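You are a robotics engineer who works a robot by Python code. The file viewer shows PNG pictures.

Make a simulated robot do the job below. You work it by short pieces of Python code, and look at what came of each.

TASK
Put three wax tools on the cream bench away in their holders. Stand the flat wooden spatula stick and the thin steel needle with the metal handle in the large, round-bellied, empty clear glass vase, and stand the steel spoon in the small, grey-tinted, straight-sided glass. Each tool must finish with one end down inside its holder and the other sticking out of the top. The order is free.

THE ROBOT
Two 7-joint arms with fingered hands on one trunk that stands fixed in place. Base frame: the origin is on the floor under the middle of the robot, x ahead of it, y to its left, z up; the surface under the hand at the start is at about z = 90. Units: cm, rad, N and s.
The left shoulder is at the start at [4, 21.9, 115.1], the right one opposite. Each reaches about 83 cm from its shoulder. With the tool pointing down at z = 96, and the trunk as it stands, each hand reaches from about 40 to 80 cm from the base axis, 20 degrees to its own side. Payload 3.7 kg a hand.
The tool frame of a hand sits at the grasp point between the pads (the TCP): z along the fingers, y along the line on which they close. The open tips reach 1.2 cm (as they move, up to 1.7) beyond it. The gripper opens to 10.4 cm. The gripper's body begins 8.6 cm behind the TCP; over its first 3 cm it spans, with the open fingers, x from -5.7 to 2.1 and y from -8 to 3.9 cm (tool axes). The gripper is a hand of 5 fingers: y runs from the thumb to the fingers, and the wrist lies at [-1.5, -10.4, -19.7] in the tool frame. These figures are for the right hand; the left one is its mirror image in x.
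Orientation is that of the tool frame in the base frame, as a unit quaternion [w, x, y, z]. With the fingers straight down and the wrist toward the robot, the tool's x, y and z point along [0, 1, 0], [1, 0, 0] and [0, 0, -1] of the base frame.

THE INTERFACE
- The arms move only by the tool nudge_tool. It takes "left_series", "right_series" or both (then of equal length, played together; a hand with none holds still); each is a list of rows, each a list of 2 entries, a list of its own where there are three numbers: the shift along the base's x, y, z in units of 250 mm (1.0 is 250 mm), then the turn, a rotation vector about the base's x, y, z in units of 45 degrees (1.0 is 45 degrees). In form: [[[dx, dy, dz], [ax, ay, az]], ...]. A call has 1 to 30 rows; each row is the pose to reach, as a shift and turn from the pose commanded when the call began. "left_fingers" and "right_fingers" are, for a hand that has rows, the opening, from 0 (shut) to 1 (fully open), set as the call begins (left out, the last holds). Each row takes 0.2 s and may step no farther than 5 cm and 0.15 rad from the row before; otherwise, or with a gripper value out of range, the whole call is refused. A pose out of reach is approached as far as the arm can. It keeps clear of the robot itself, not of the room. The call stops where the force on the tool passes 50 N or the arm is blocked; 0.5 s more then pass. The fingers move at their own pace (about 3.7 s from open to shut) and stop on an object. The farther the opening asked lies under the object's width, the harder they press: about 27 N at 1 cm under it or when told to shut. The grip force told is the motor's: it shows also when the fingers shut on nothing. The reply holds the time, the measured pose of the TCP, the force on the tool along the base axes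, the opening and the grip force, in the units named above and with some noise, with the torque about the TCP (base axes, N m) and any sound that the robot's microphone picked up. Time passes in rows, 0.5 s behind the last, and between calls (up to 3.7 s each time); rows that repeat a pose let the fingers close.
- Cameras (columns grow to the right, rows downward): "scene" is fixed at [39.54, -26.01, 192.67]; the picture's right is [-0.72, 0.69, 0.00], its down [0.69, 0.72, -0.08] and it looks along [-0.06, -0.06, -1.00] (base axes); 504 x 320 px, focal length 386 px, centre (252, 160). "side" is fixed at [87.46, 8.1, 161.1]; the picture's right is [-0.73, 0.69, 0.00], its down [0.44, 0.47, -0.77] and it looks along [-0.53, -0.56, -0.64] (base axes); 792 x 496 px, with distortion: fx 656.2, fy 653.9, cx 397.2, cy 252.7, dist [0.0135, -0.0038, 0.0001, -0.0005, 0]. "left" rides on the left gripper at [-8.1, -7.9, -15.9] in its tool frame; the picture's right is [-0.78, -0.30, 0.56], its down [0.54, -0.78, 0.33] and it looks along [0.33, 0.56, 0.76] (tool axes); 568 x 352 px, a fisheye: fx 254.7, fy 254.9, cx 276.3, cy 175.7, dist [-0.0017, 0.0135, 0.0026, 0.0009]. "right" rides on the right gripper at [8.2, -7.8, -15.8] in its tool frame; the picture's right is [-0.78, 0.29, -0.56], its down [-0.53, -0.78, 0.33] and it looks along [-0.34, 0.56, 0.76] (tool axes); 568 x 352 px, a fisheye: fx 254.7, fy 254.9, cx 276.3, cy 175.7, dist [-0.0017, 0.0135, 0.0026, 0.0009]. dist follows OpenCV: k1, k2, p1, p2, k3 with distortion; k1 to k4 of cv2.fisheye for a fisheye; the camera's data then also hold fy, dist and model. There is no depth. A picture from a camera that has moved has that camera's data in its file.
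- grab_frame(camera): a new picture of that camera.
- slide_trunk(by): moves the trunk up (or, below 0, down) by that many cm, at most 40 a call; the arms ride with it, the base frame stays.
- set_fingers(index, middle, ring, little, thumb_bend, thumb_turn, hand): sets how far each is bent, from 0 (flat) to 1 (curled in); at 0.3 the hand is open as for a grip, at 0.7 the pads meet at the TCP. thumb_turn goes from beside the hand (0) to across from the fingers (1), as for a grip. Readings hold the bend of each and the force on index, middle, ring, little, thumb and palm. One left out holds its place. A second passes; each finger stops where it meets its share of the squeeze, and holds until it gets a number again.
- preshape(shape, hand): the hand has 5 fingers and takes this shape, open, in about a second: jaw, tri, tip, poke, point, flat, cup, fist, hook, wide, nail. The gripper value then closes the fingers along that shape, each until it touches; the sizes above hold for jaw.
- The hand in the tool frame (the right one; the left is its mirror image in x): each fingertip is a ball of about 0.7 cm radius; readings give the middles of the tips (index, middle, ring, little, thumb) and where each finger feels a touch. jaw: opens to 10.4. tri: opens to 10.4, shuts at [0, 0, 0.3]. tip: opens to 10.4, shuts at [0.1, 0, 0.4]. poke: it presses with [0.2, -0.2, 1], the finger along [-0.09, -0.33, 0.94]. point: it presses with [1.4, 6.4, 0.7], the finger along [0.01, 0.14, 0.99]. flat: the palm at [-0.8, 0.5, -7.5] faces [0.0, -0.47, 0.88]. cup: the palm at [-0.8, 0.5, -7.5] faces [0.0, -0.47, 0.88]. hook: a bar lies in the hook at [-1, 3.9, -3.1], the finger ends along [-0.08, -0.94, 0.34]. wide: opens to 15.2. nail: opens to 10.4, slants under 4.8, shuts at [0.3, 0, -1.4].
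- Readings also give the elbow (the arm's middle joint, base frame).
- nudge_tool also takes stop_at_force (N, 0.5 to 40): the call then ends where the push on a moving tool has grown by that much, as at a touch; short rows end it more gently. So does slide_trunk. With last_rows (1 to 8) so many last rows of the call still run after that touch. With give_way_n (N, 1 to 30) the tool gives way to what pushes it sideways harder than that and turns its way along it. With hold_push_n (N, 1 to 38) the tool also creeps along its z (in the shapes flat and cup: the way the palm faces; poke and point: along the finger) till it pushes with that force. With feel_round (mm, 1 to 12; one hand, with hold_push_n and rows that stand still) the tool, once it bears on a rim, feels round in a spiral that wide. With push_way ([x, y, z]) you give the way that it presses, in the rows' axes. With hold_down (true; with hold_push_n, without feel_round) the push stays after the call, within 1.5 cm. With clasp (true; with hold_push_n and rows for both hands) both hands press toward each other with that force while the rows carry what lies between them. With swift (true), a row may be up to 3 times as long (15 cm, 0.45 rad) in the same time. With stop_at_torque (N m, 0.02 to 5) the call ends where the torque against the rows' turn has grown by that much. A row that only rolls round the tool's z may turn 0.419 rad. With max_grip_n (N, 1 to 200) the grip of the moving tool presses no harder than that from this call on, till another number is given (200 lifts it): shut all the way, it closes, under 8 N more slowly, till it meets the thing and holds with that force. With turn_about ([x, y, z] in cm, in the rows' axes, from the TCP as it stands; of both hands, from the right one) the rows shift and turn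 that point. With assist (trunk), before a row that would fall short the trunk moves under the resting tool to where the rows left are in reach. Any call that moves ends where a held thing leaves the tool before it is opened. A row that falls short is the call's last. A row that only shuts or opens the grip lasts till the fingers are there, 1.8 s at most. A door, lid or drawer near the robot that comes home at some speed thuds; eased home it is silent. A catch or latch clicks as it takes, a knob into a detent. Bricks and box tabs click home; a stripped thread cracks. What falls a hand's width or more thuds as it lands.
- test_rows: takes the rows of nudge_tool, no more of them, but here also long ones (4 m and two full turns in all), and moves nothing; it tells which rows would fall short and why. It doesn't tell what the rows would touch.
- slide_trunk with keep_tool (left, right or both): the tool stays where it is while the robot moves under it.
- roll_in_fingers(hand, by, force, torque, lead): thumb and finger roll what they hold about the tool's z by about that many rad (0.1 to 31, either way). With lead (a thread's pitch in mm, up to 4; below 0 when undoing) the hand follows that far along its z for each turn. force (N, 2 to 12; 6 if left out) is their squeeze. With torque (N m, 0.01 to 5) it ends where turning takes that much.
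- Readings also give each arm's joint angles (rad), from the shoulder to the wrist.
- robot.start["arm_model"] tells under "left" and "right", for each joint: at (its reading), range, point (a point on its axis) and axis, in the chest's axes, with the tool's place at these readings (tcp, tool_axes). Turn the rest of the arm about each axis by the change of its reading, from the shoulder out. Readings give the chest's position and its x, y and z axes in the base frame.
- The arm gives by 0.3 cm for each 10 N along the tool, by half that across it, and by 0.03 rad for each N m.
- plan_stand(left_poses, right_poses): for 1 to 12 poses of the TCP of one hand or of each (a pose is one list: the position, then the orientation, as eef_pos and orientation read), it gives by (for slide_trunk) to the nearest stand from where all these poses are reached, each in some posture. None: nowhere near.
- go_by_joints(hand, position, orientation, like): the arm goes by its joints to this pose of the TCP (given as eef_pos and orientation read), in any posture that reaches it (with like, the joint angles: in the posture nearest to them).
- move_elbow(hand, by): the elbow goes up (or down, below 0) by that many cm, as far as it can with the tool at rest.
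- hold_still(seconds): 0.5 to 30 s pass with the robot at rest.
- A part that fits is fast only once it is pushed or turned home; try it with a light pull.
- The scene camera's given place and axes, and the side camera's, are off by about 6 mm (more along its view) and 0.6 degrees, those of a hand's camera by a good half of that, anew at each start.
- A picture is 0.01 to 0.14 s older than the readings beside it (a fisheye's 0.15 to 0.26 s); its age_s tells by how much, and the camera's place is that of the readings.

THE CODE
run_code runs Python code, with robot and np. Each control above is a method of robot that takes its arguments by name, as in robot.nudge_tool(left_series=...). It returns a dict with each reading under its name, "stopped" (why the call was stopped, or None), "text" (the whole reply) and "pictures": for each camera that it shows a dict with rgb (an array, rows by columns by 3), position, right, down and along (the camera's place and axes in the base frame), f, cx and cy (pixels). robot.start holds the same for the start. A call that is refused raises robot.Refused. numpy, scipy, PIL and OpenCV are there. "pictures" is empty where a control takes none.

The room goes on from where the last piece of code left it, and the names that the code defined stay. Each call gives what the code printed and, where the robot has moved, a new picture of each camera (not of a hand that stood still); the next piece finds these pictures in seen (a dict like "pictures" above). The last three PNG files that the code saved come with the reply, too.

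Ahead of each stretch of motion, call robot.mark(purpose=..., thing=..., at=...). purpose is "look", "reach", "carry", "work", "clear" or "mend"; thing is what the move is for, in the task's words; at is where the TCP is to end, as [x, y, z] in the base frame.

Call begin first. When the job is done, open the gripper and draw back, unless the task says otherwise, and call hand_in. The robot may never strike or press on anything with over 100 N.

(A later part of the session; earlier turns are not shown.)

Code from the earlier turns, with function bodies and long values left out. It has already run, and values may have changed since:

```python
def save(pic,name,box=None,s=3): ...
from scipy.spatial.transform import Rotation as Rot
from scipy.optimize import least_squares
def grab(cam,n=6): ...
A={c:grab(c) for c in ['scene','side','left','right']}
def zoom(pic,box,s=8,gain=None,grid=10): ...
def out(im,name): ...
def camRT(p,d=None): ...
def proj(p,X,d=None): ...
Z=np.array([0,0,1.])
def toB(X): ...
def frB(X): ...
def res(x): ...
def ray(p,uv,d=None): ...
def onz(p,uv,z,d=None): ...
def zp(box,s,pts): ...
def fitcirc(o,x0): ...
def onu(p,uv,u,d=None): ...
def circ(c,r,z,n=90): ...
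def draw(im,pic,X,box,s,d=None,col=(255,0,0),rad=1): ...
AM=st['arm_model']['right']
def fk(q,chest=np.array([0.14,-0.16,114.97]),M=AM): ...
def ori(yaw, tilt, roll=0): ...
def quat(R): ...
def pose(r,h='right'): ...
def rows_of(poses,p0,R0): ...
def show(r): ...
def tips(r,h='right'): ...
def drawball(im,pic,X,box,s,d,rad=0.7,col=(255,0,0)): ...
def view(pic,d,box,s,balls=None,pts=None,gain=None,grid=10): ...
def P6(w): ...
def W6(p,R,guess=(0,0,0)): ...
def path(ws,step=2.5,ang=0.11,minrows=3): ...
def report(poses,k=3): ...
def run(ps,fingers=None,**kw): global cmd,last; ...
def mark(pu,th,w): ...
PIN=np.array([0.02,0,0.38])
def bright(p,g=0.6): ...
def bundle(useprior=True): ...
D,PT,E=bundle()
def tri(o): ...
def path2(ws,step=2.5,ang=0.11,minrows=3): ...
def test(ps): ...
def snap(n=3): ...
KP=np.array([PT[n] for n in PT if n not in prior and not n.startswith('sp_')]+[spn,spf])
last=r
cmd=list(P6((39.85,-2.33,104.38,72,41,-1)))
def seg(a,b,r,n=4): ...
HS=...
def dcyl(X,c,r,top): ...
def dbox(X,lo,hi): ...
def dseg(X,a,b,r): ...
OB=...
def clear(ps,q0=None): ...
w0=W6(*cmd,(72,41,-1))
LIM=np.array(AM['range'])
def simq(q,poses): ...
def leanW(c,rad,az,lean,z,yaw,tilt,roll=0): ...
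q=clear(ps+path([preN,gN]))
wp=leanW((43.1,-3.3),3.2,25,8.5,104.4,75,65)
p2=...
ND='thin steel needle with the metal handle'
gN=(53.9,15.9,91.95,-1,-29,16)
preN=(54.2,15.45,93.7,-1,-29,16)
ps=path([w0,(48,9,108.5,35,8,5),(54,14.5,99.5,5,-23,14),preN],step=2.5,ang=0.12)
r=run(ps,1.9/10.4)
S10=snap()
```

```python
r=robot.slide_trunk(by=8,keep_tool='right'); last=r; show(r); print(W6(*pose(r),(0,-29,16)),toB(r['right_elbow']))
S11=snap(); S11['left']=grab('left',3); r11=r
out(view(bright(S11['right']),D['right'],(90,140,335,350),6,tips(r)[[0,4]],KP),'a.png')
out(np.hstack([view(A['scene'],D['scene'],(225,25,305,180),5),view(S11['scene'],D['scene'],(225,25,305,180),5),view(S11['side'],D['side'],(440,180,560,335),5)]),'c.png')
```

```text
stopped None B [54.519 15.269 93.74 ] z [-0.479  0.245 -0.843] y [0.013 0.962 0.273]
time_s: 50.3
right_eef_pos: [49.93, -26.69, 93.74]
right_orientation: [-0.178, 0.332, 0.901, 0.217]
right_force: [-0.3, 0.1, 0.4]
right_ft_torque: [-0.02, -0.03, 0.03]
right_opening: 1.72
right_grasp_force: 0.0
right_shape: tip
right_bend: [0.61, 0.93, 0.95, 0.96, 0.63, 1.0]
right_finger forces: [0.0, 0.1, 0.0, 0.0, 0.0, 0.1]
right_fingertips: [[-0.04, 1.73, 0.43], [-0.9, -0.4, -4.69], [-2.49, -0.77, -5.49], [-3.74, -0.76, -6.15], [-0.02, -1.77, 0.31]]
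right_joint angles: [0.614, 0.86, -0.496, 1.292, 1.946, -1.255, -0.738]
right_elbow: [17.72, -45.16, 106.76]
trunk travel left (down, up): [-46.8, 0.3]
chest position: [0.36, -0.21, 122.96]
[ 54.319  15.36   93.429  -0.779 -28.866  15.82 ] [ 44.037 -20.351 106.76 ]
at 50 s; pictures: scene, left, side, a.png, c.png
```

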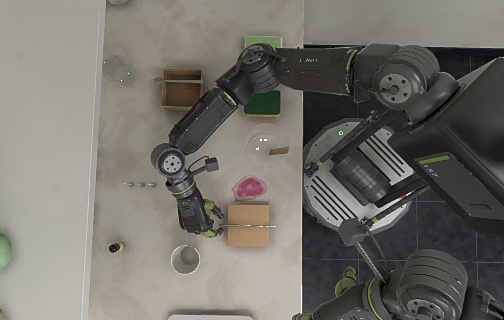

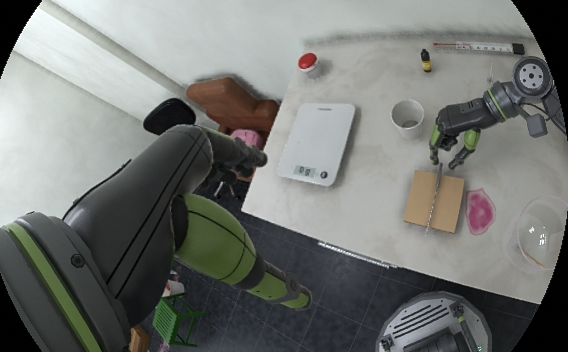

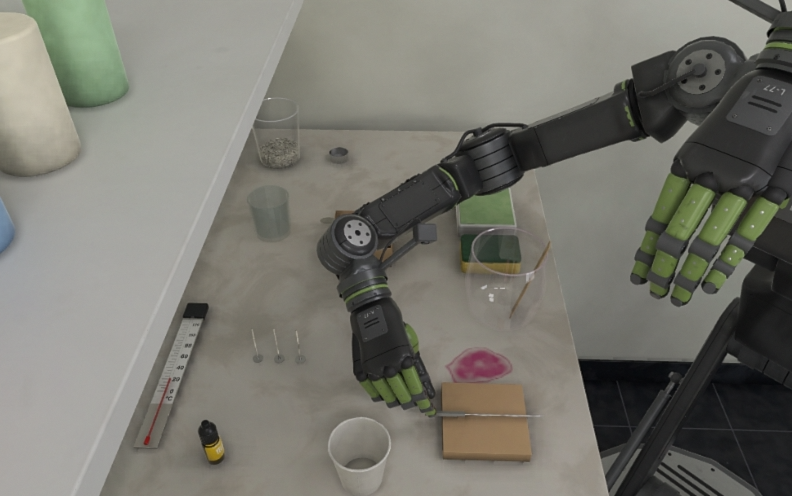

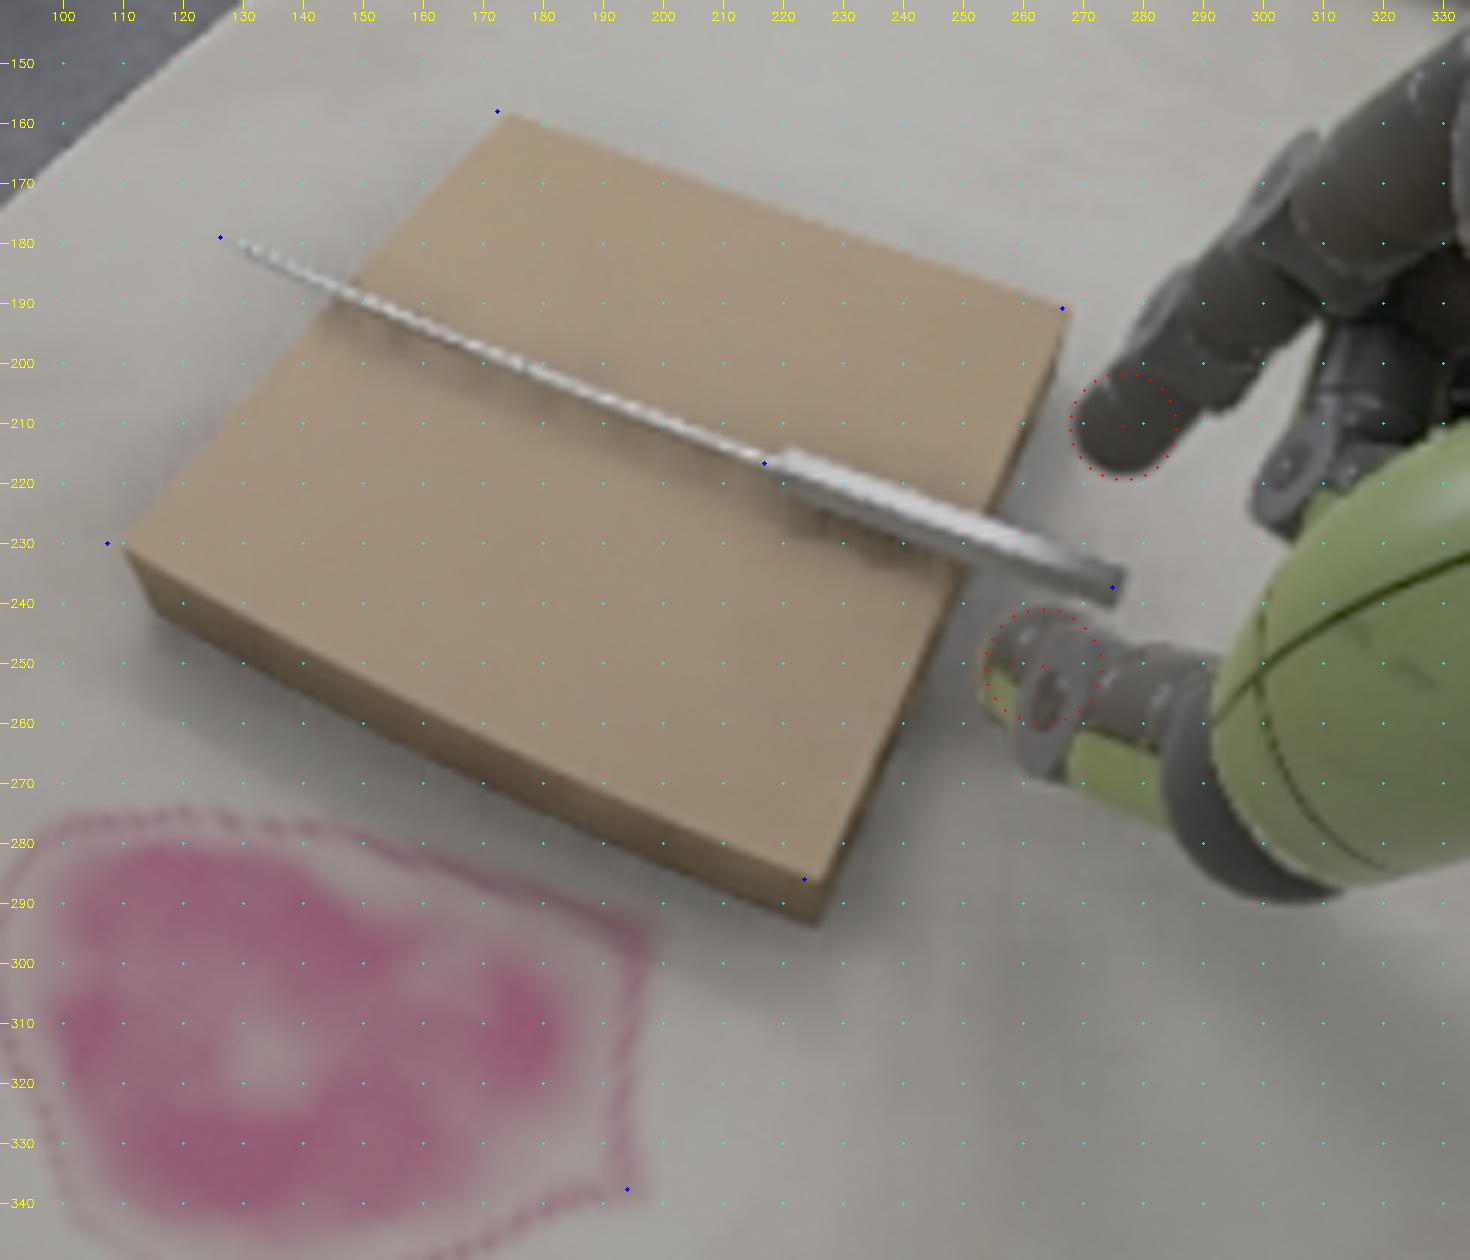

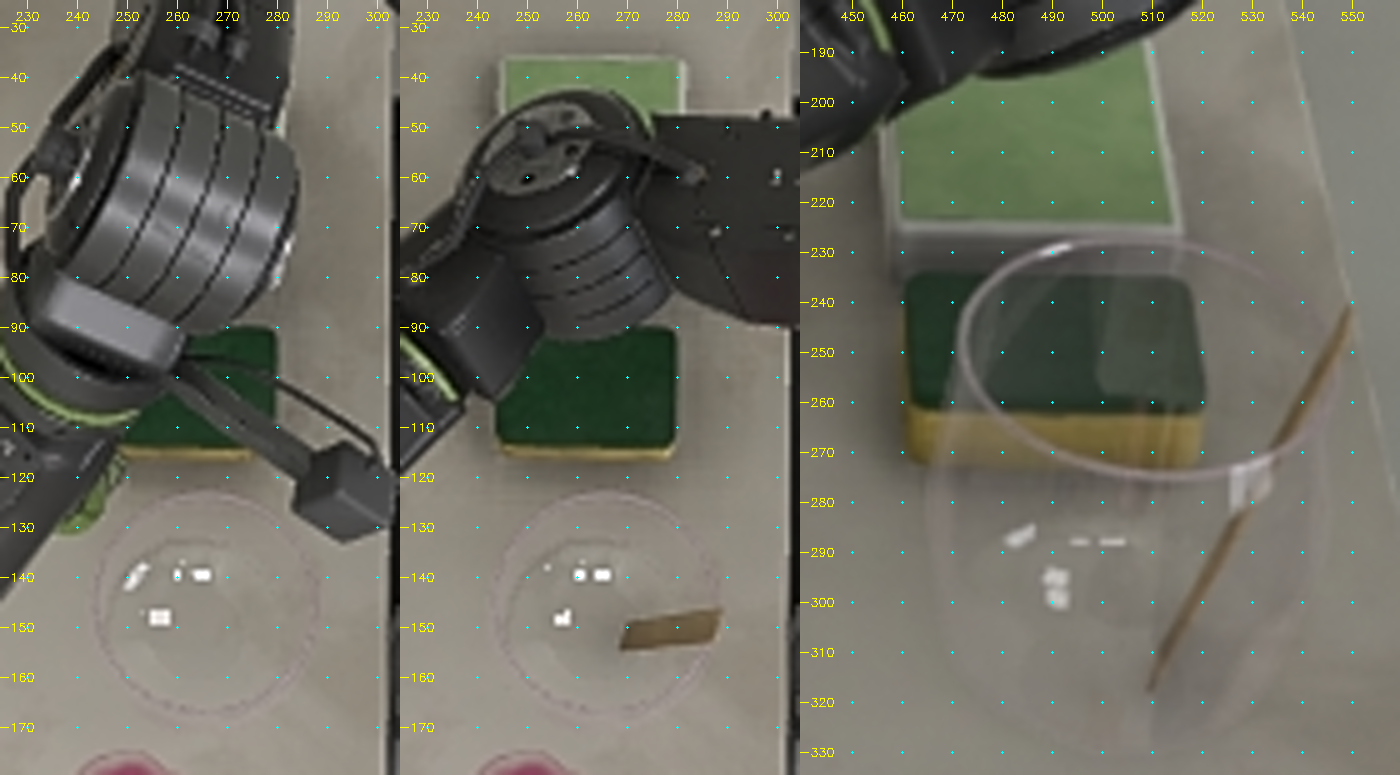

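```python
fk.__defaults__=(np.array([0.2,-0.2,122.96]),AM); OB['lcam']=lambda X:np.linalg.norm(X-(34,13,144))-3.5
wc=(54.27,15.4,93.55,-1,-29,16); cmd=list(P6(wc))
gN=(53.95,15.88,91.95,-1,-29,16)
r=run(path([wc,gN],step=0.5))
S12=snap(); S12['left']=grab('left',3); r12=r
out(view(bright(S12['right']),D['right'],(200,170,320,290),9,tips(r)[[0,4]],KP),'a.png')
out(np.hstack([view(S12['left'],D['left'],(410,135,470,195),12,tips(r)[[0,4]],KP),view(S12['side'],D['side'],(400,380,460,440),12,tips(r)[[0,4]],KP)]),'c.png')
```

```text
W [ 53.963  15.92   92.079  -0.809 -28.809  15.966] target [ 53.951  15.88   91.95   -1.    -29.     16.   ]
stopped None B [54.163 15.828 92.39 ] z [-0.478  0.248 -0.842] y [0.014 0.961 0.275]
time_s: 51.7
right_eef_pos: [50.06, -26.04, 92.39]
right_orientation: [-0.177, 0.332, 0.901, 0.218]
right_force: [-0.3, -0.3, 0.4]
right_ft_torque: [-0.03, -0.02, -0.01]
right_opening: 1.72
right_grasp_force: 0.1
right_shape: tip
right_bend: [0.61, 0.93, 0.95, 0.96, 0.63, 1.0]
right_finger forces: [0.1, 0.0, 0.0, 0.1, 0.0, 0.0]
right_fingertips: [[-0.04, 1.73, 0.43], [-0.9, -0.4, -4.69], [-2.49, -0.77, -5.49], [-3.74, -0.76, -6.15], [-0.02, -1.77, 0.31]]
right_joint angles: [0.606, 0.834, -0.503, 1.267, 1.932, -1.241, -0.766]
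right_elbow: [17.92, -44.93, 105.79]
right joints allow a turn about the tool's z of: [3.491, -0.873]
trunk travel left (down, up): [-46.8, 0.3]
chest position: [0.35, -0.21, 122.95]
at 52 s; pictures: scene, right, side, a.png, c.png
```

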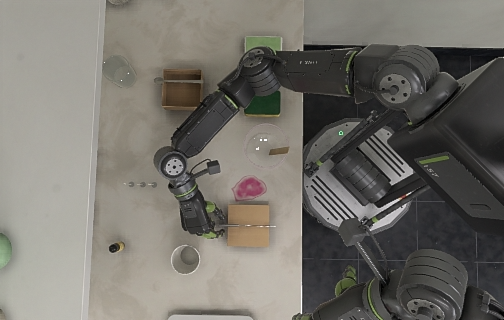

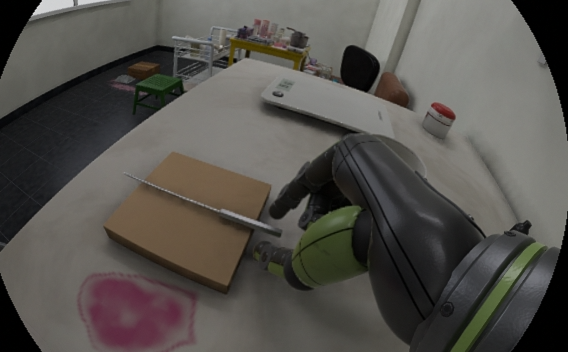

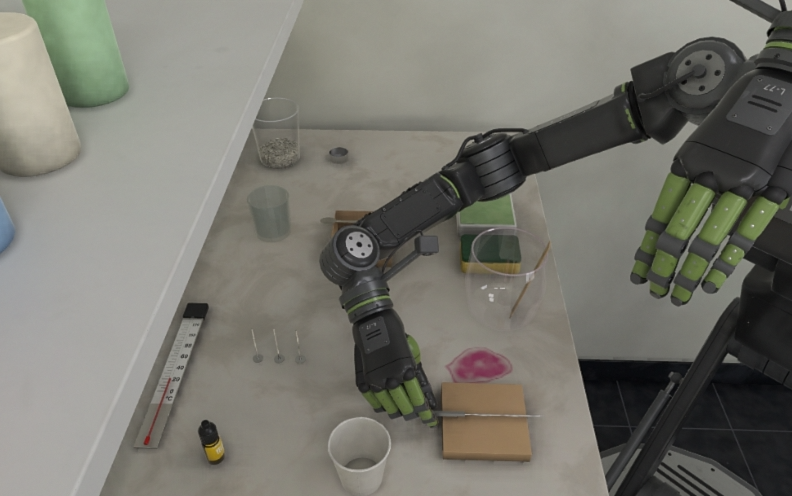

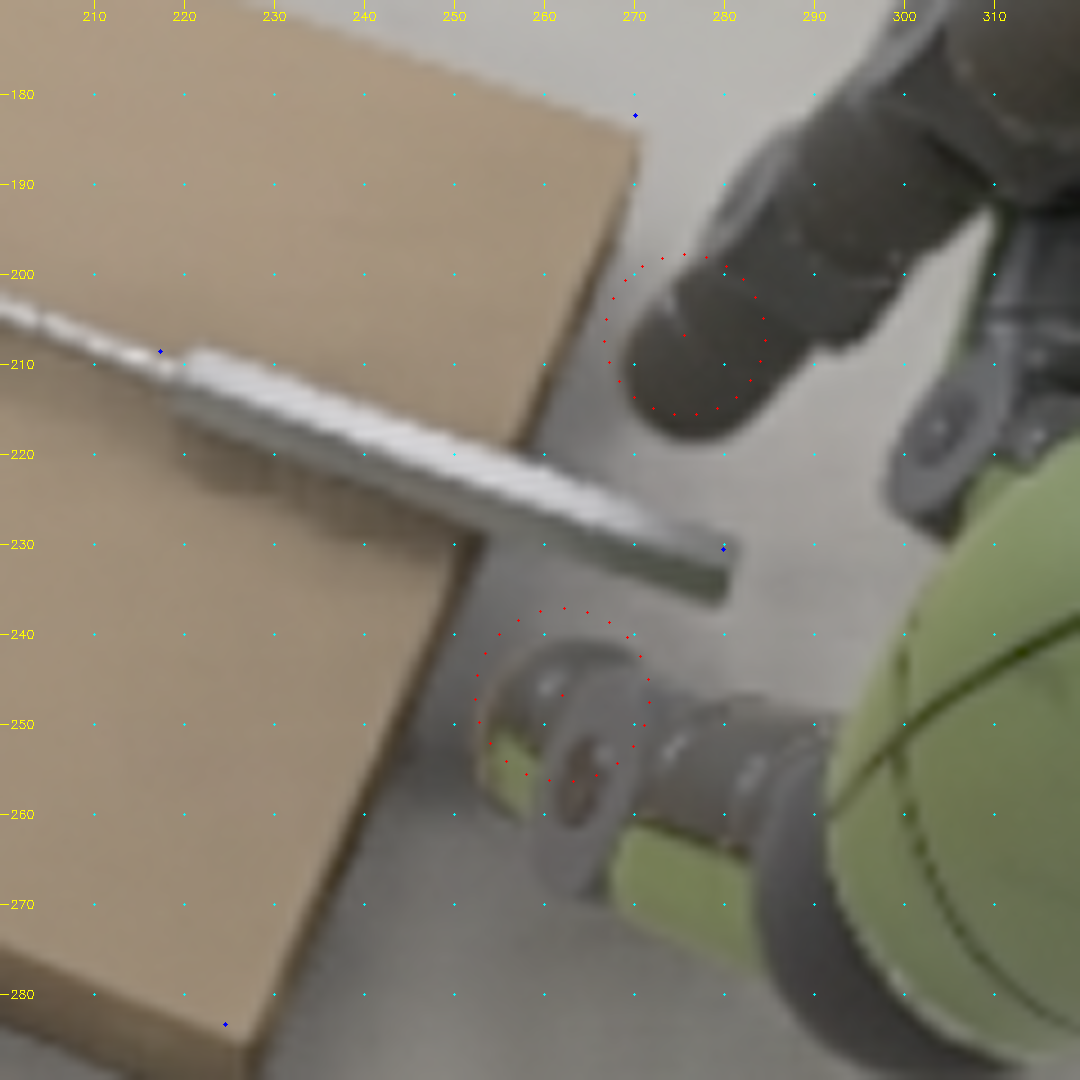

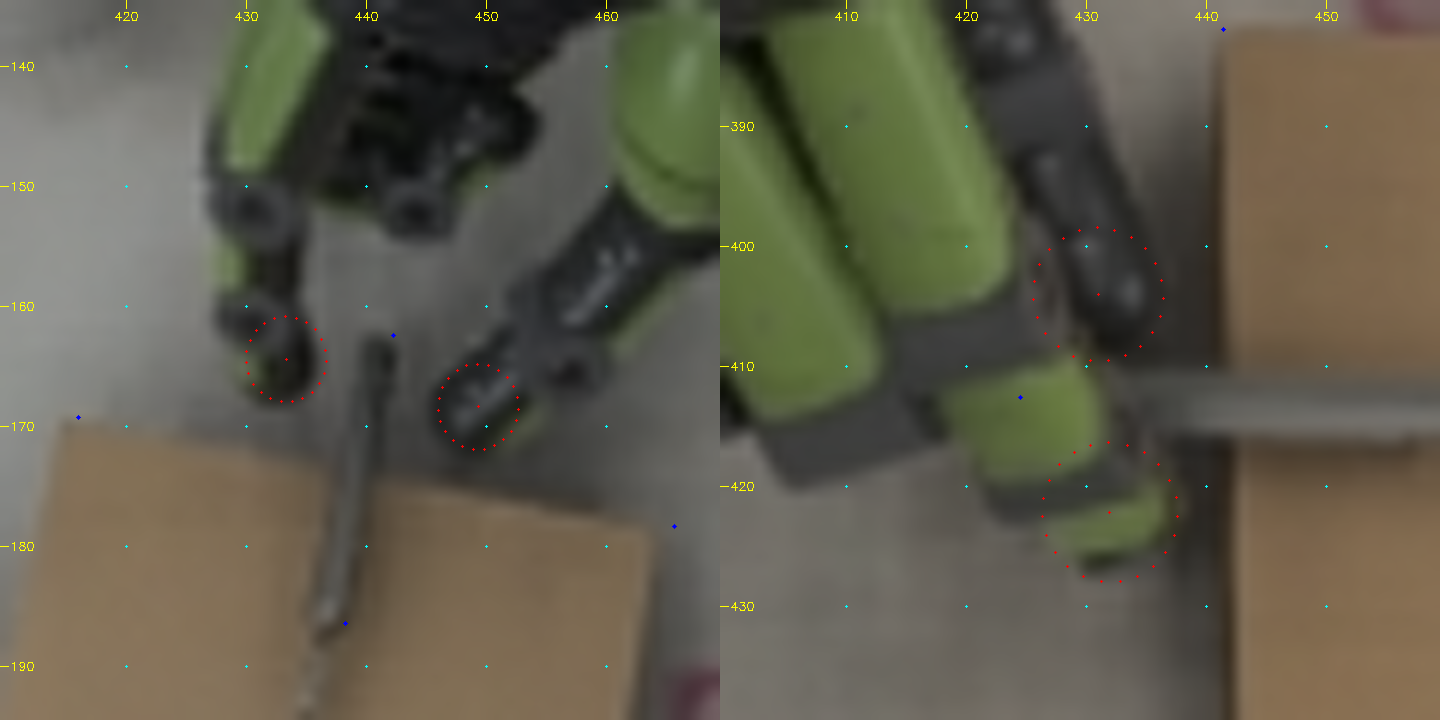

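```python
r=run([P6(gN)]*4,0.0,max_grip_n=6)
S13=snap(); S13['left']=grab('left',3); r13=r
out(view(bright(S13['right']),D['right'],(110,150,320,290),6,tips(r)[[0,4]],KP),'a.png')
out(np.hstack([view(S13['left'],D['left'],(400,135,480,240),7,tips(r)[[0,4]],KP),view(S13['side'],D['side'],(400,360,550,465),7,tips(r)[[0,4]],KP)]),'c.png')
```

```text
W [ 53.97   15.912  92.099  -0.779 -28.866  15.82 ] target [ 53.951  15.88   91.95   -1.    -29.     16.   ]
stopped None B [54.17  15.821 92.41 ] z [-0.479  0.245 -0.843] y [0.013 0.962 0.273]
time_s: 53.4
right_eef_pos: [50.06, -26.05, 92.41]
right_orientation: [-0.178, 0.332, 0.901, 0.217]
right_force: [-0.2, 0.0, 0.6]
right_mean force: [-0.12, -0.07, 0.31]
right_ft_torque: [-0.02, -0.03, -0.02]
right_opening: 0.01
right_grasp_force: 5.5
right_shape: tip
right_bend: [0.68, 0.98, 0.99, 1.0, 0.68, 1.0]
right_finger forces: [7.2, 0.0, 0.0, 0.0, 7.0, 0.0]
right_fingertips: [[0.23, 0.4, 0.41], [-0.93, -0.46, -5.42], [-2.44, -0.75, -6.07], [-3.54, -0.75, -6.72], [0.03, -1.21, 0.42]]
right_touch: [[0.1, -0.07, 0.38], -, -, -, [-0.02, -0.66, 0.43]]
right_joint angles: [0.606, 0.834, -0.503, 1.267, 1.932, -1.241, -0.764]
right_elbow: [17.92, -44.93, 105.79]
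right joints allow a turn about the tool's z of: [3.491, -0.873]
trunk travel left (down, up): [-46.8, 0.3]
chest position: [0.34, -0.2, 122.95]
at 53 s; pictures: scene, right, side, a.png, c.png
```

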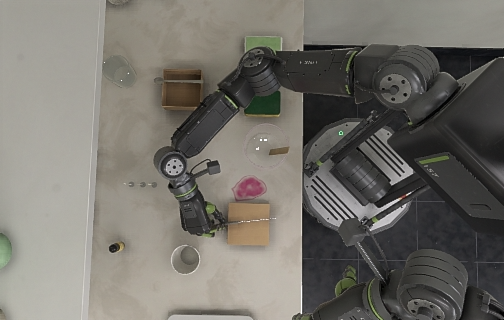

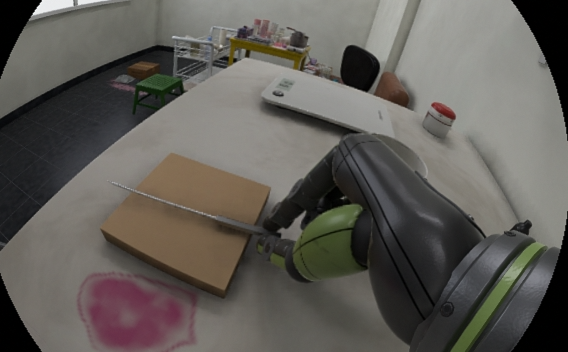

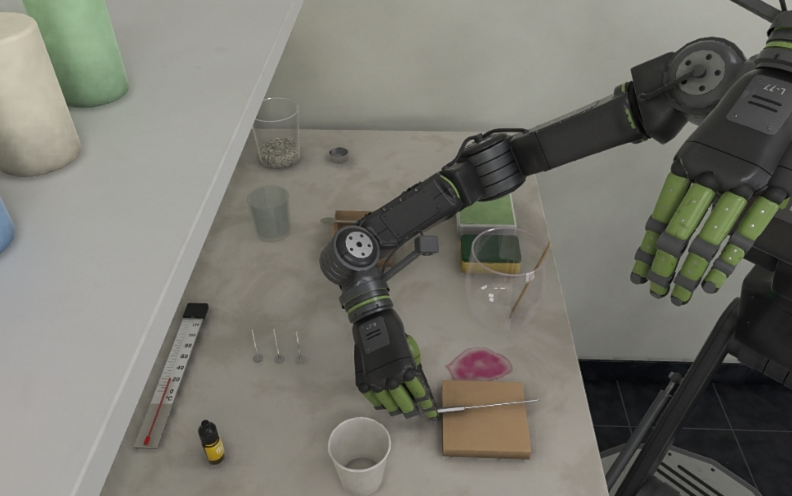

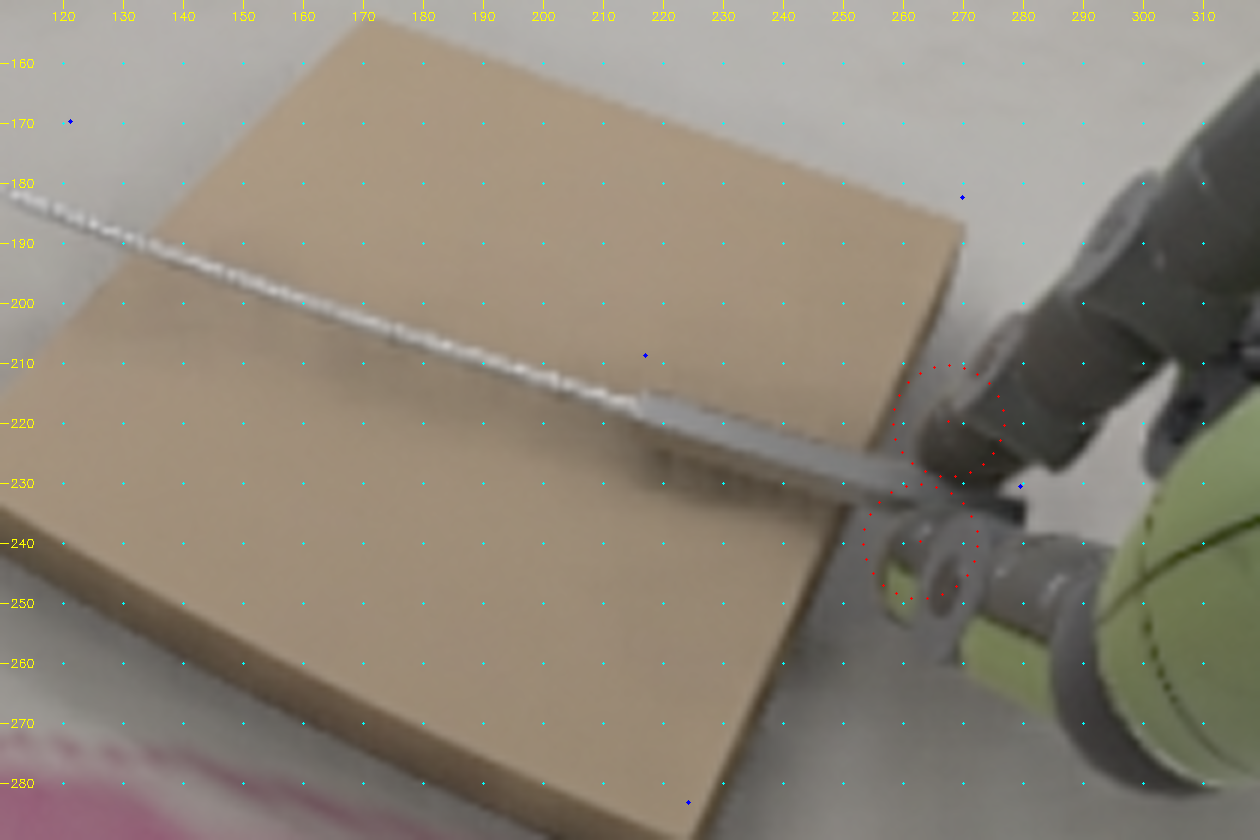

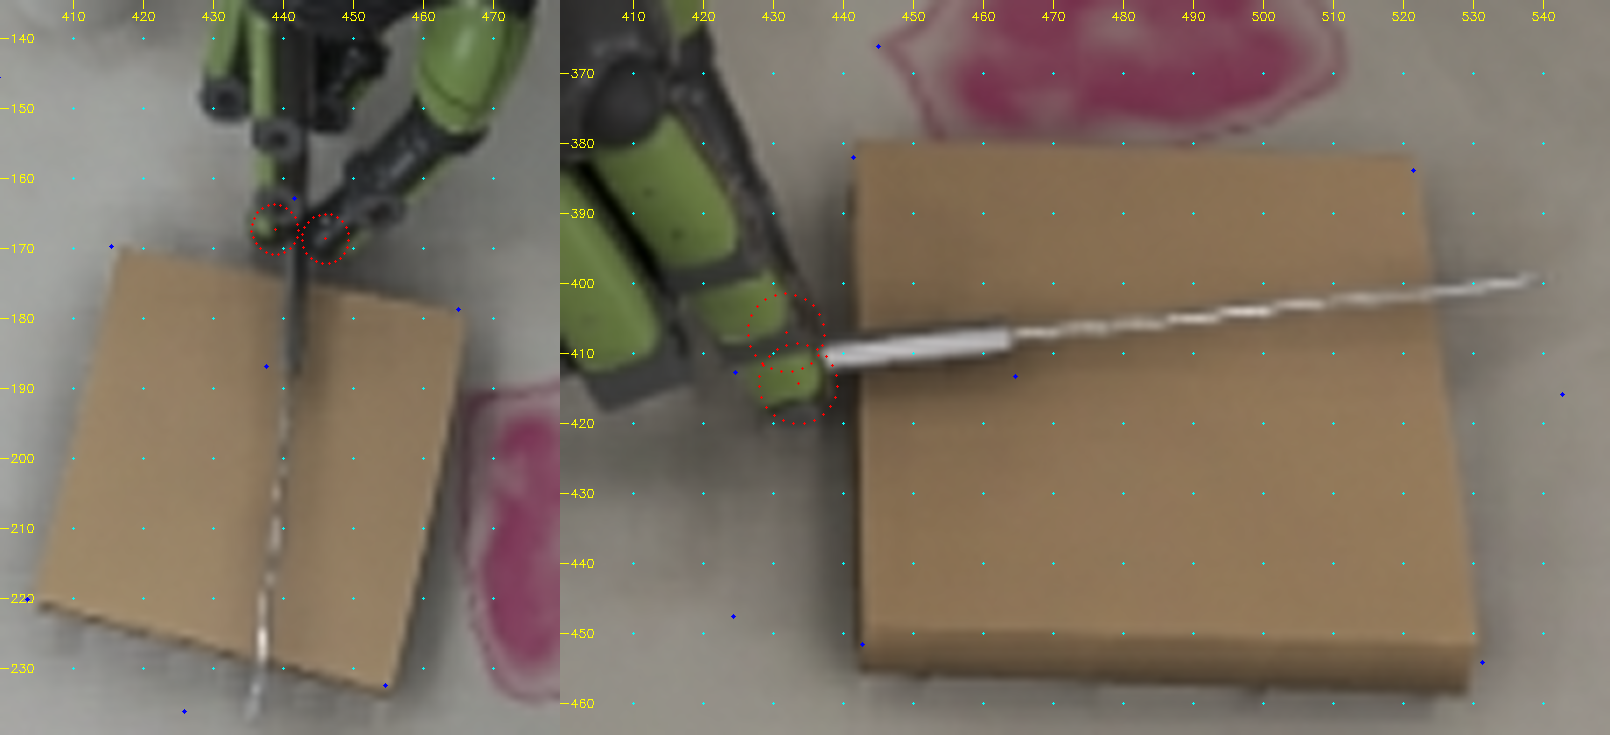

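```python
mark('carry',ND,(45.5,-1.2,104.5,90,55,5))
wl=(53.9,15.6,95.5,-1,-28,15)
r=run(path([gN,wl],step=1.0))
S14=snap(); S14['left']=grab('left',3); r14=r
out(view(bright(S14['right']),D['right'],(90,150,320,290),6,tips(r)[[0,4]]),'a.png')
out(np.hstack([view(S14['left'],D['left'],(400,135,480,240),7,tips(r)[[0,4]]),view(S14['side'],D['side'],(400,340,550,445),7,tips(r)[[0,4]])]),'c.png')
out(view(S14['scene'],D['scene'],(200,195,300,255),10,tips(r)[[0,4]]),'b.png')
```

```text
W [ 53.88   15.665  95.585  -1.149 -27.723  15.293] target [ 53.901  15.6    95.5    -1.    -28.     15.   ]
stopped None B [54.073 15.575 95.9  ] z [-0.46   0.243 -0.854] y [0.019 0.964 0.264]
time_s: 54.9
right_eef_pos: [49.82, -26.16, 95.9]
right_orientation: [-0.17, 0.338, 0.901, 0.21]
right_force: [0.2, 0.3, 0.8]
right_ft_torque: [-0.03, -0.01, 0.0]
right_opening: 0.01
right_grasp_force: 6.0
right_shape: tip
right_bend: [0.68, 1.0, 1.0, 1.0, 0.68, 1.0]
right_finger forces: [7.7, 0.0, 0.1, 0.0, 7.8, 0.1]
right_fingertips: [[0.23, 0.4, 0.41], [-0.84, -0.26, -5.94], [-2.5, -0.54, -6.47], [-3.75, -0.49, -7.08], [-0.04, -1.26, 0.26]]
right_touch: [[0.06, -0.15, 0.39], -, -, -, [-0.01, -0.73, 0.31]]
right_joint angles: [0.625, 0.888, -0.487, 1.37, 1.92, -1.243, -0.658]
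right_elbow: [17.56, -45.73, 107.09]
right joints allow a turn about the tool's z of: [3.491, -1.047]
trunk travel left (down, up): [-46.8, 0.3]
chest position: [0.34, -0.21, 122.95]
at 55 s; pictures: scene, right, side, a.png, c.png, b.png
```

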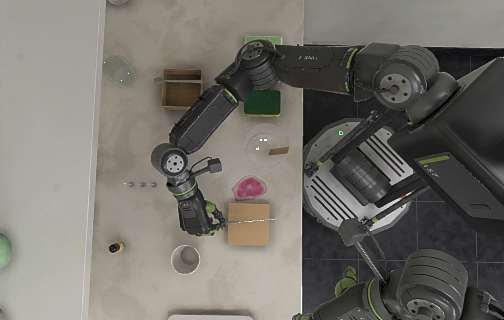

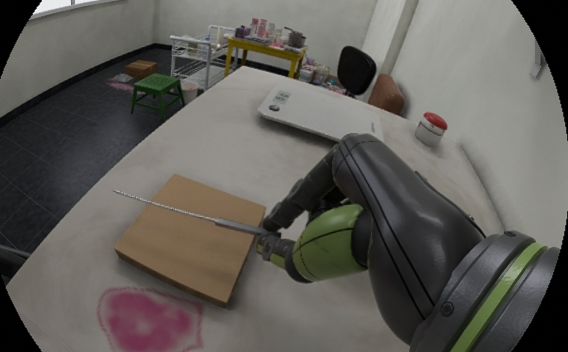

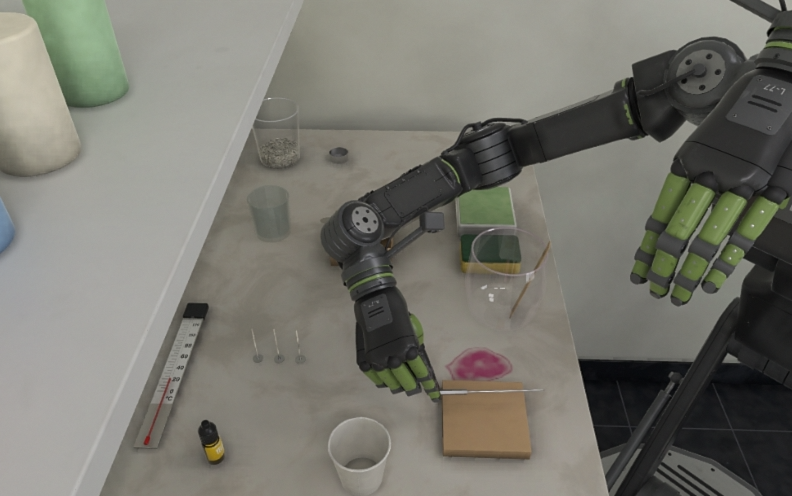

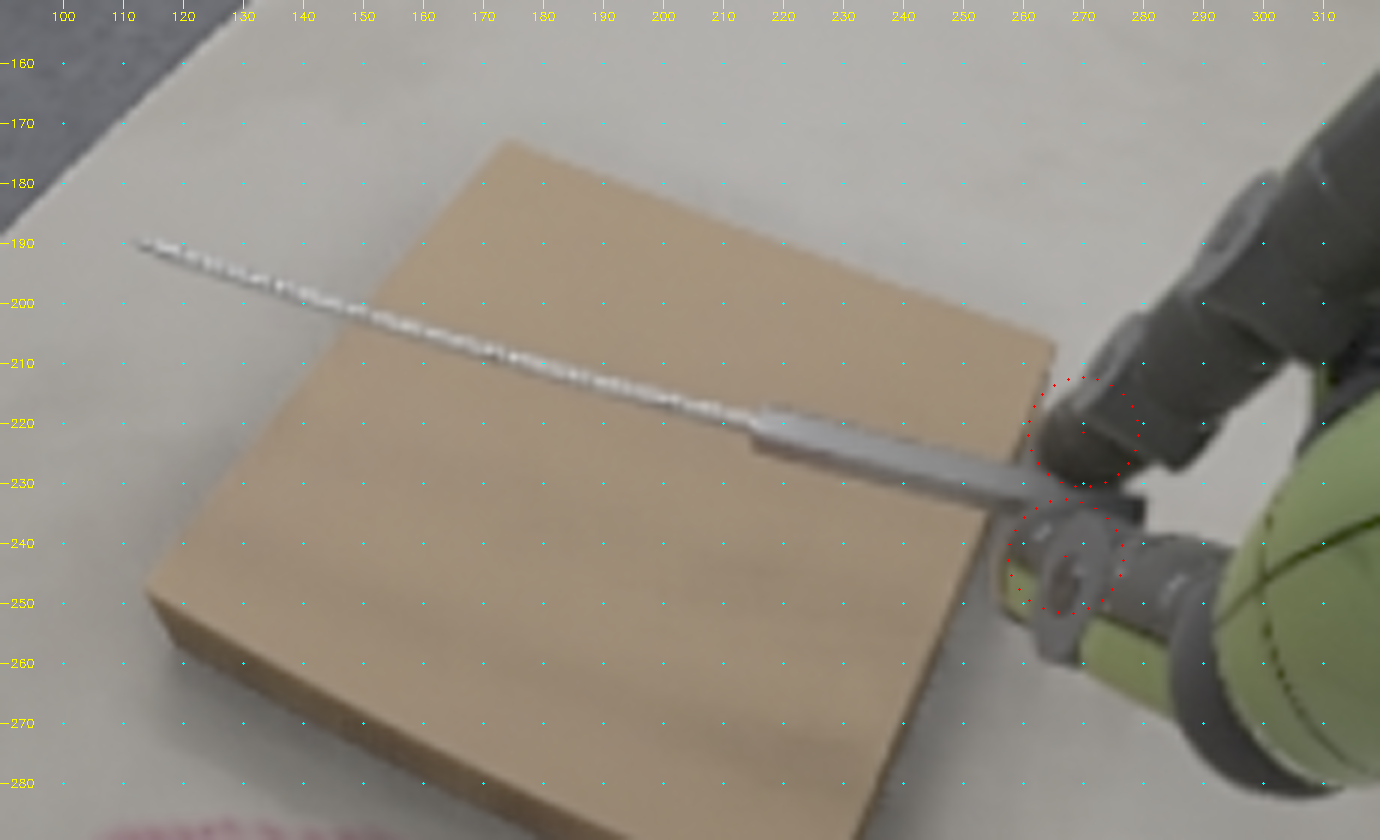

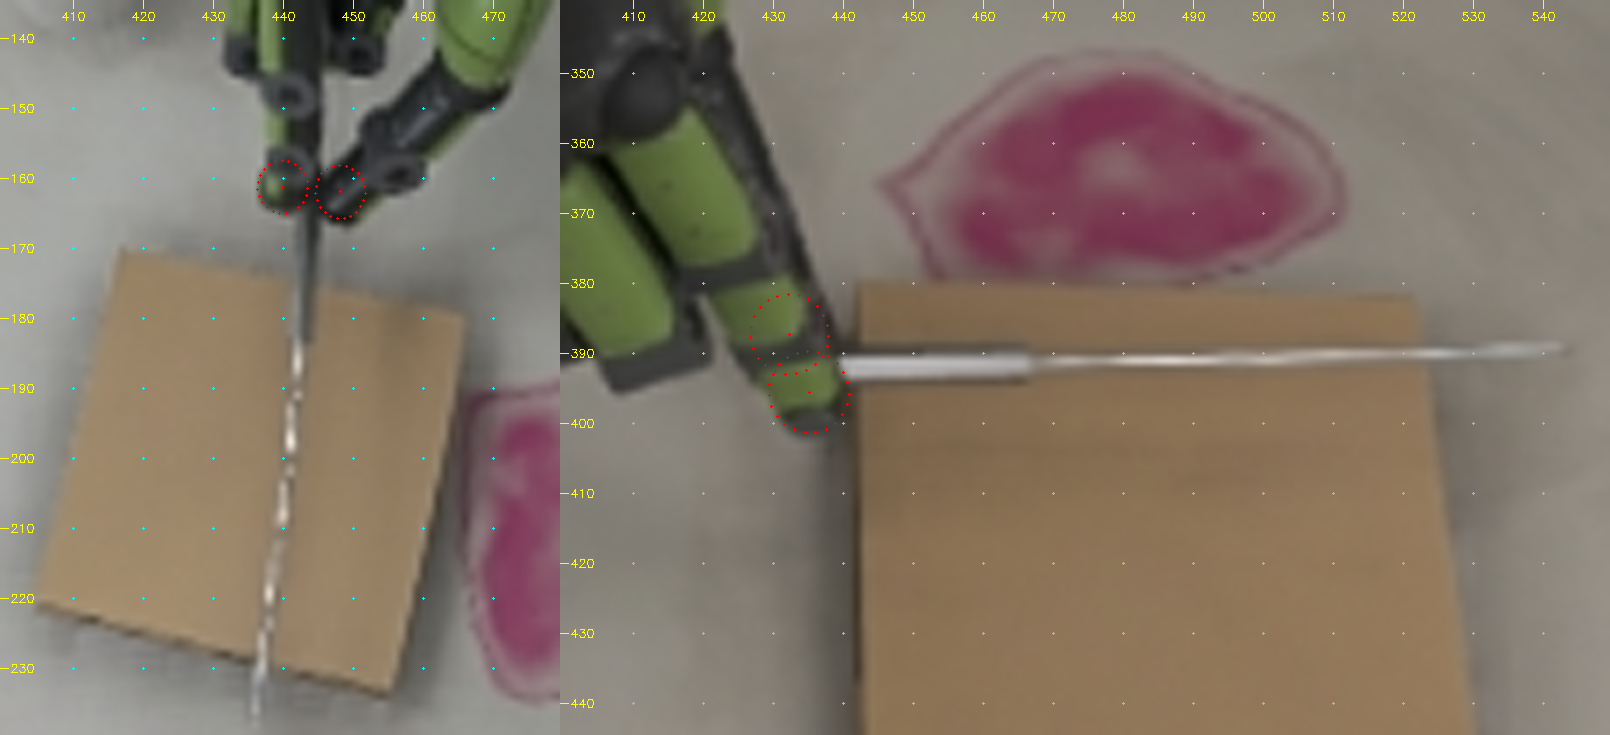

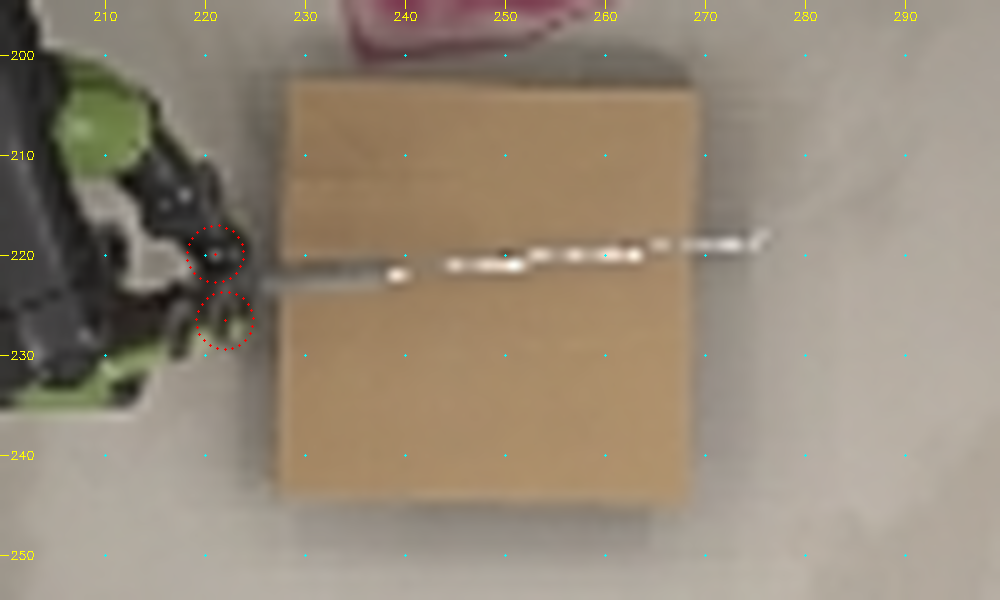

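```python
t_=tri([(S14['scene'],(276.5,218.3),D['scene']),(S14['side'],(543.3,389.1),D['side']),(S14['right'],(112,189.7),D['right'])])
p,R=pose(r14); END=R.T@(t_-p); GP=np.array([0.04,-0.43,0.35]); print(END,np.linalg.norm(END-GP))
def standW(gp,foot,head):
    # gp: grip point (B), foot: where the lower end points to (B), head: azimuth of the fingers
    s=(END-GP)/np.linalg.norm(END-GP); d=frB(np.array(foot,float)-gp); d/=np.linalg.norm(d)
    hz=frB([np.cos(np.radians(head)),np.sin(np.radians(head)),0])
    def fr(a,b): b=b-a*(a@b); b/=np.linalg.norm(b); return np.array([a,b,np.cross(a,b)]).T
    R=fr(d,hz)@fr(s,np.array([0,0,1.])).T
    return W6(frB(gp)-R@GP,R,(head,50,0))
C=np.array([43.08,-3.3])
def pol(r_,az,z): return np.r_[C+r_*np.array([np.cos(np.radians(az)),np.sin(np.radians(az))]),z]
for head in [80,95,110]:
    az=head-48
    wp=standW(pol(3.3,az,104.5),pol(1.2,az,90.55),head); print(head,wp)
    p2=path([wl,(53,14.5,106,15,-8,12),np.r_[wp[0]+2.5,wp[1]+4.5,120.3,head-18,45,wp[5]],wp+[0,0,14.2,0,0,0]],ang=.11,step=2.4)
    print(len(p2)); clear(p2+path([wp+[0,0,14.2,0,0,0],wp]))
    print('needle',min((min(OB[o](toB(p+R@END)) for o in ['vase','spat']),i) for i,(p,R) in enumerate(p2[:-3])))
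    test(p2+[P6(wp)])
```

```text
tri [39.987 14.115 94.744] res [ 0.5  0.1 -0.  -0.2  0.2  0.1]
[12.135 -1.986  7.118] 13.946975392166355
80 [ 45.481  -1.413 104.591  75.731  54.557  12.383]
19
{'cup': (2.8, 'curl', 0), 'vase': (0.8, 'thumb', 26), 'shelf': (4.9, 'wrist', 7), 'green': (0.8, 'elbow', 24), 'bench': (1.8, 'elbow', 26), 'spat': (2.6, 'index', 26)}
 qmin [-0.11   0.661 -0.512  1.366  1.819 -1.87  -1.986] qmax [ 0.876  1.35   0.759  1.984  2.352 -1.266 -0.603] elbow end [ 31.443 -28.59   98.785]
needle (np.float64(2.9992966461239328), 10)
every row is in reach
right fingertips at the last pose, as now bent (base frame): [[31.6, -32.1, 104.6], [28.6, -35.8, 108.9], [29.3, -36.1, 110.4], [29.6, -36.3, 111.7], [32.5, -33.4, 104.5]]
95 [ 44.911  -0.856 104.591  90.731  54.557  12.383]
21
{'cup': (2.8, 'curl', 0), 'vase': (0.8, 'thumb', 28), 'shelf': (4.3, 'wrist', 18), 'green': (1.0, 'elbow', 28), 'spat': (2.6, 'index', 28), 'bench': (4.6, 'elbow', 28)}
 qmin [-0.017  0.797 -0.51   1.367  1.82  -1.954 -2.125] qmax [ 0.899  1.211  0.538  1.842  2.496 -1.264 -0.597] elbow end [ 35.274 -28.893 101.554]
needle (np.float64(2.777009729737237), 11)
every row is in reach
right fingertips at the last pose, as now bent (base frame): [[31.5, -31.4, 104.6], [29.5, -35.7, 108.9], [30.3, -35.9, 110.4], [30.6, -35.9, 111.7], [32.7, -32.5, 104.5]]
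110 [ 44.216  -0.466 104.591 105.731  54.557  12.383]
22
{'cup': (2.8, 'curl', 0), 'vase': (0.8, 'thumb', 29), 'shelf': (1.2, 'wrist', 18), 'brk': (5.5, 'wrist', 20), 'spat': (2.5, 'index', 29)}
 qmin [ 0.089  0.893 -0.509  1.37   1.821 -1.957 -2.367] qmax [ 0.937  1.161  0.201  1.721  2.638 -1.263 -0.594] elbow end [ 39.472 -30.35  107.2  ]
needle (np.float64(2.604433493369975), 11)
every row is in reach
right fingertips at the last pose, as now bent (base frame): [[31.2, -30.7, 104.6], [30.5, -35.4, 108.9], [31.2, -35.4, 110.4], [31.6, -35.3, 111.7], [32.6, -31.4, 104.5]]
at 55 s; pictures: scene, side
```

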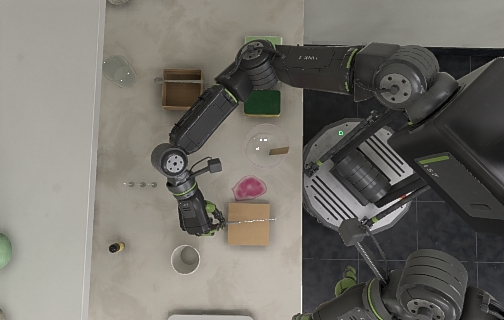

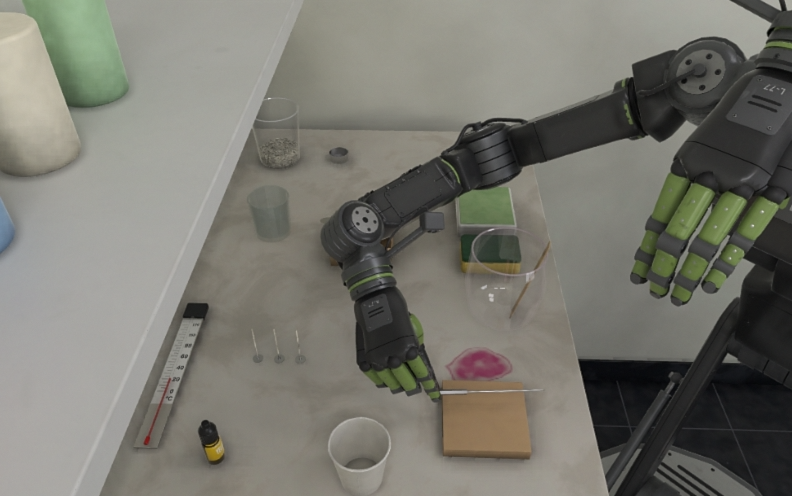

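```python
def elbow_to(q,z):
    q=np.array(q,float); p,R,J=fk(q)
    for zz in np.linspace(J[3][2],z,8):
        q=least_squares(lambda q:np.r_[(fk(q)[0]-p)/30,Rot.from_matrix(R@fk(q)[1].T).as_rotvec(),(fk(q)[2][3][2]-zz)/30],q).x
    return q
for ez in [107,119]:
  q0=elbow_to(last['right_joint angles'],ez); print('elbow',ez,q0)
  for head,az in [(95,60),(105,65),(115,75)]:
    wp=standW(pol(3.3,az,104.5),pol(1.2,az,90.55),head); print(head,wp)
    p2=path([wl,(52.5,15,106,15,-6,10),np.r_[wp[0]+1.2,wp[1]+4.5,120.3,head-20,45,wp[5]-2],wp+[0,0,14.2,0,0,0]],ang=.11,step=2.4)
    clear(p2+path([wp+[0,0,14.2,0,0,0],wp]),q0)
```

```text
elbow 107 [ 0.618  0.879 -0.469  1.37   1.907 -1.253 -0.654]
95 [ 44.308  -0.411 104.579  90.618  53.364  10.842]
{'cup': (2.8, 'curl', 0), 'vase': (0.9, 'thumb', 28), 'shelf': (5.3, 'wrist', 20), 'green': (0.7, 'elbow', 28), 'spat': (1.9, 'index', 28), 'bench': (4.2, 'elbow', 28)}
 qmin [-0.007  0.782 -0.513  1.373  1.756 -1.954 -2.096] qmax [ 0.908  1.252  0.534  1.959  2.475 -1.271 -0.561] elbow end [ 35.2   -28.51  101.217]
105 [ 44.054  -0.352 104.584 100.657  53.78   11.467]
{'cup': (2.8, 'curl', 0), 'vase': (0.9, 'thumb', 29), 'shelf': (3.2, 'wrist', 21), 'spat': (2.1, 'index', 29), 'green': (3.7, 'elbow', 29)}
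 qmin [ 0.041  0.885 -0.513  1.374  1.758 -1.957 -2.256] qmax [ 0.917  1.157  0.343  1.873  2.553 -1.271 -0.557] elbow end [ 37.895 -29.799 104.741]
115 [ 43.527  -0.228 104.584 110.657  53.78   11.467]
{'cup': (2.8, 'curl', 0), 'vase': (0.9, 'thumb', 30), 'shelf': (1.9, 'wrist', 22), 'spat': (2.1, 'index', 30)}
 qmin [ 0.161  0.886 -0.513  1.375  1.758 -1.956 -2.46 ] qmax [ 0.934  1.221  0.022  1.815  2.685 -1.27  -0.555] elbow end [ 40.876 -30.679 109.725]
elbow 119 [ 1.33   1.104 -1.666  1.37   2.641 -0.887 -1.002]
95 [ 44.308  -0.411 104.579  90.618  53.364  10.842]
{'cup': (2.8, 'curl', 0), 'shelf': (5.3, 'wrist', 20), 'spat': (1.9, 'index', 28), 'vase': (0.9, 'thumb', 28)}
 qmin [ 1.358  1.105 -1.865  1.373  2.182 -1.561 -2.751] qmax [ 1.877  1.721 -1.479  1.959  2.806 -0.895 -0.788] elbow end [ 38.639 -37.19  122.33 ]
105 [ 44.054  -0.352 104.584 100.657  53.78   11.467]
{'cup': (2.8, 'curl', 0), 'shelf': (3.2, 'wrist', 21), 'spat': (2.1, 'index', 29), 'vase': (0.9, 'thumb', 29)}
 qmin [ 1.359  1.105 -2.889  1.374  2.204 -1.745 -2.782] qmax [ 3.183  1.816 -1.46   1.873  2.8   -0.892 -0.785] elbow end [ 40.964 -34.959 121.382]
115 [ 43.527  -0.228 104.584 110.657  53.78   11.467]
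{'cup': (2.8, 'curl', 0), 'shelf': (1.9, 'wrist', 22), 'spat': (2.1, 'index', 30), 'vase': (0.9, 'thumb', 30)}
 qmin [ 0.455  1.106 -1.723  1.375  2.215 -1.874 -2.743] qmax [ 1.823  1.456 -0.434  1.815  2.784 -0.891 -0.783] elbow end [ 42.601 -32.698 118.608]
at 55 s; pictures: none, as the robot has not moved
```

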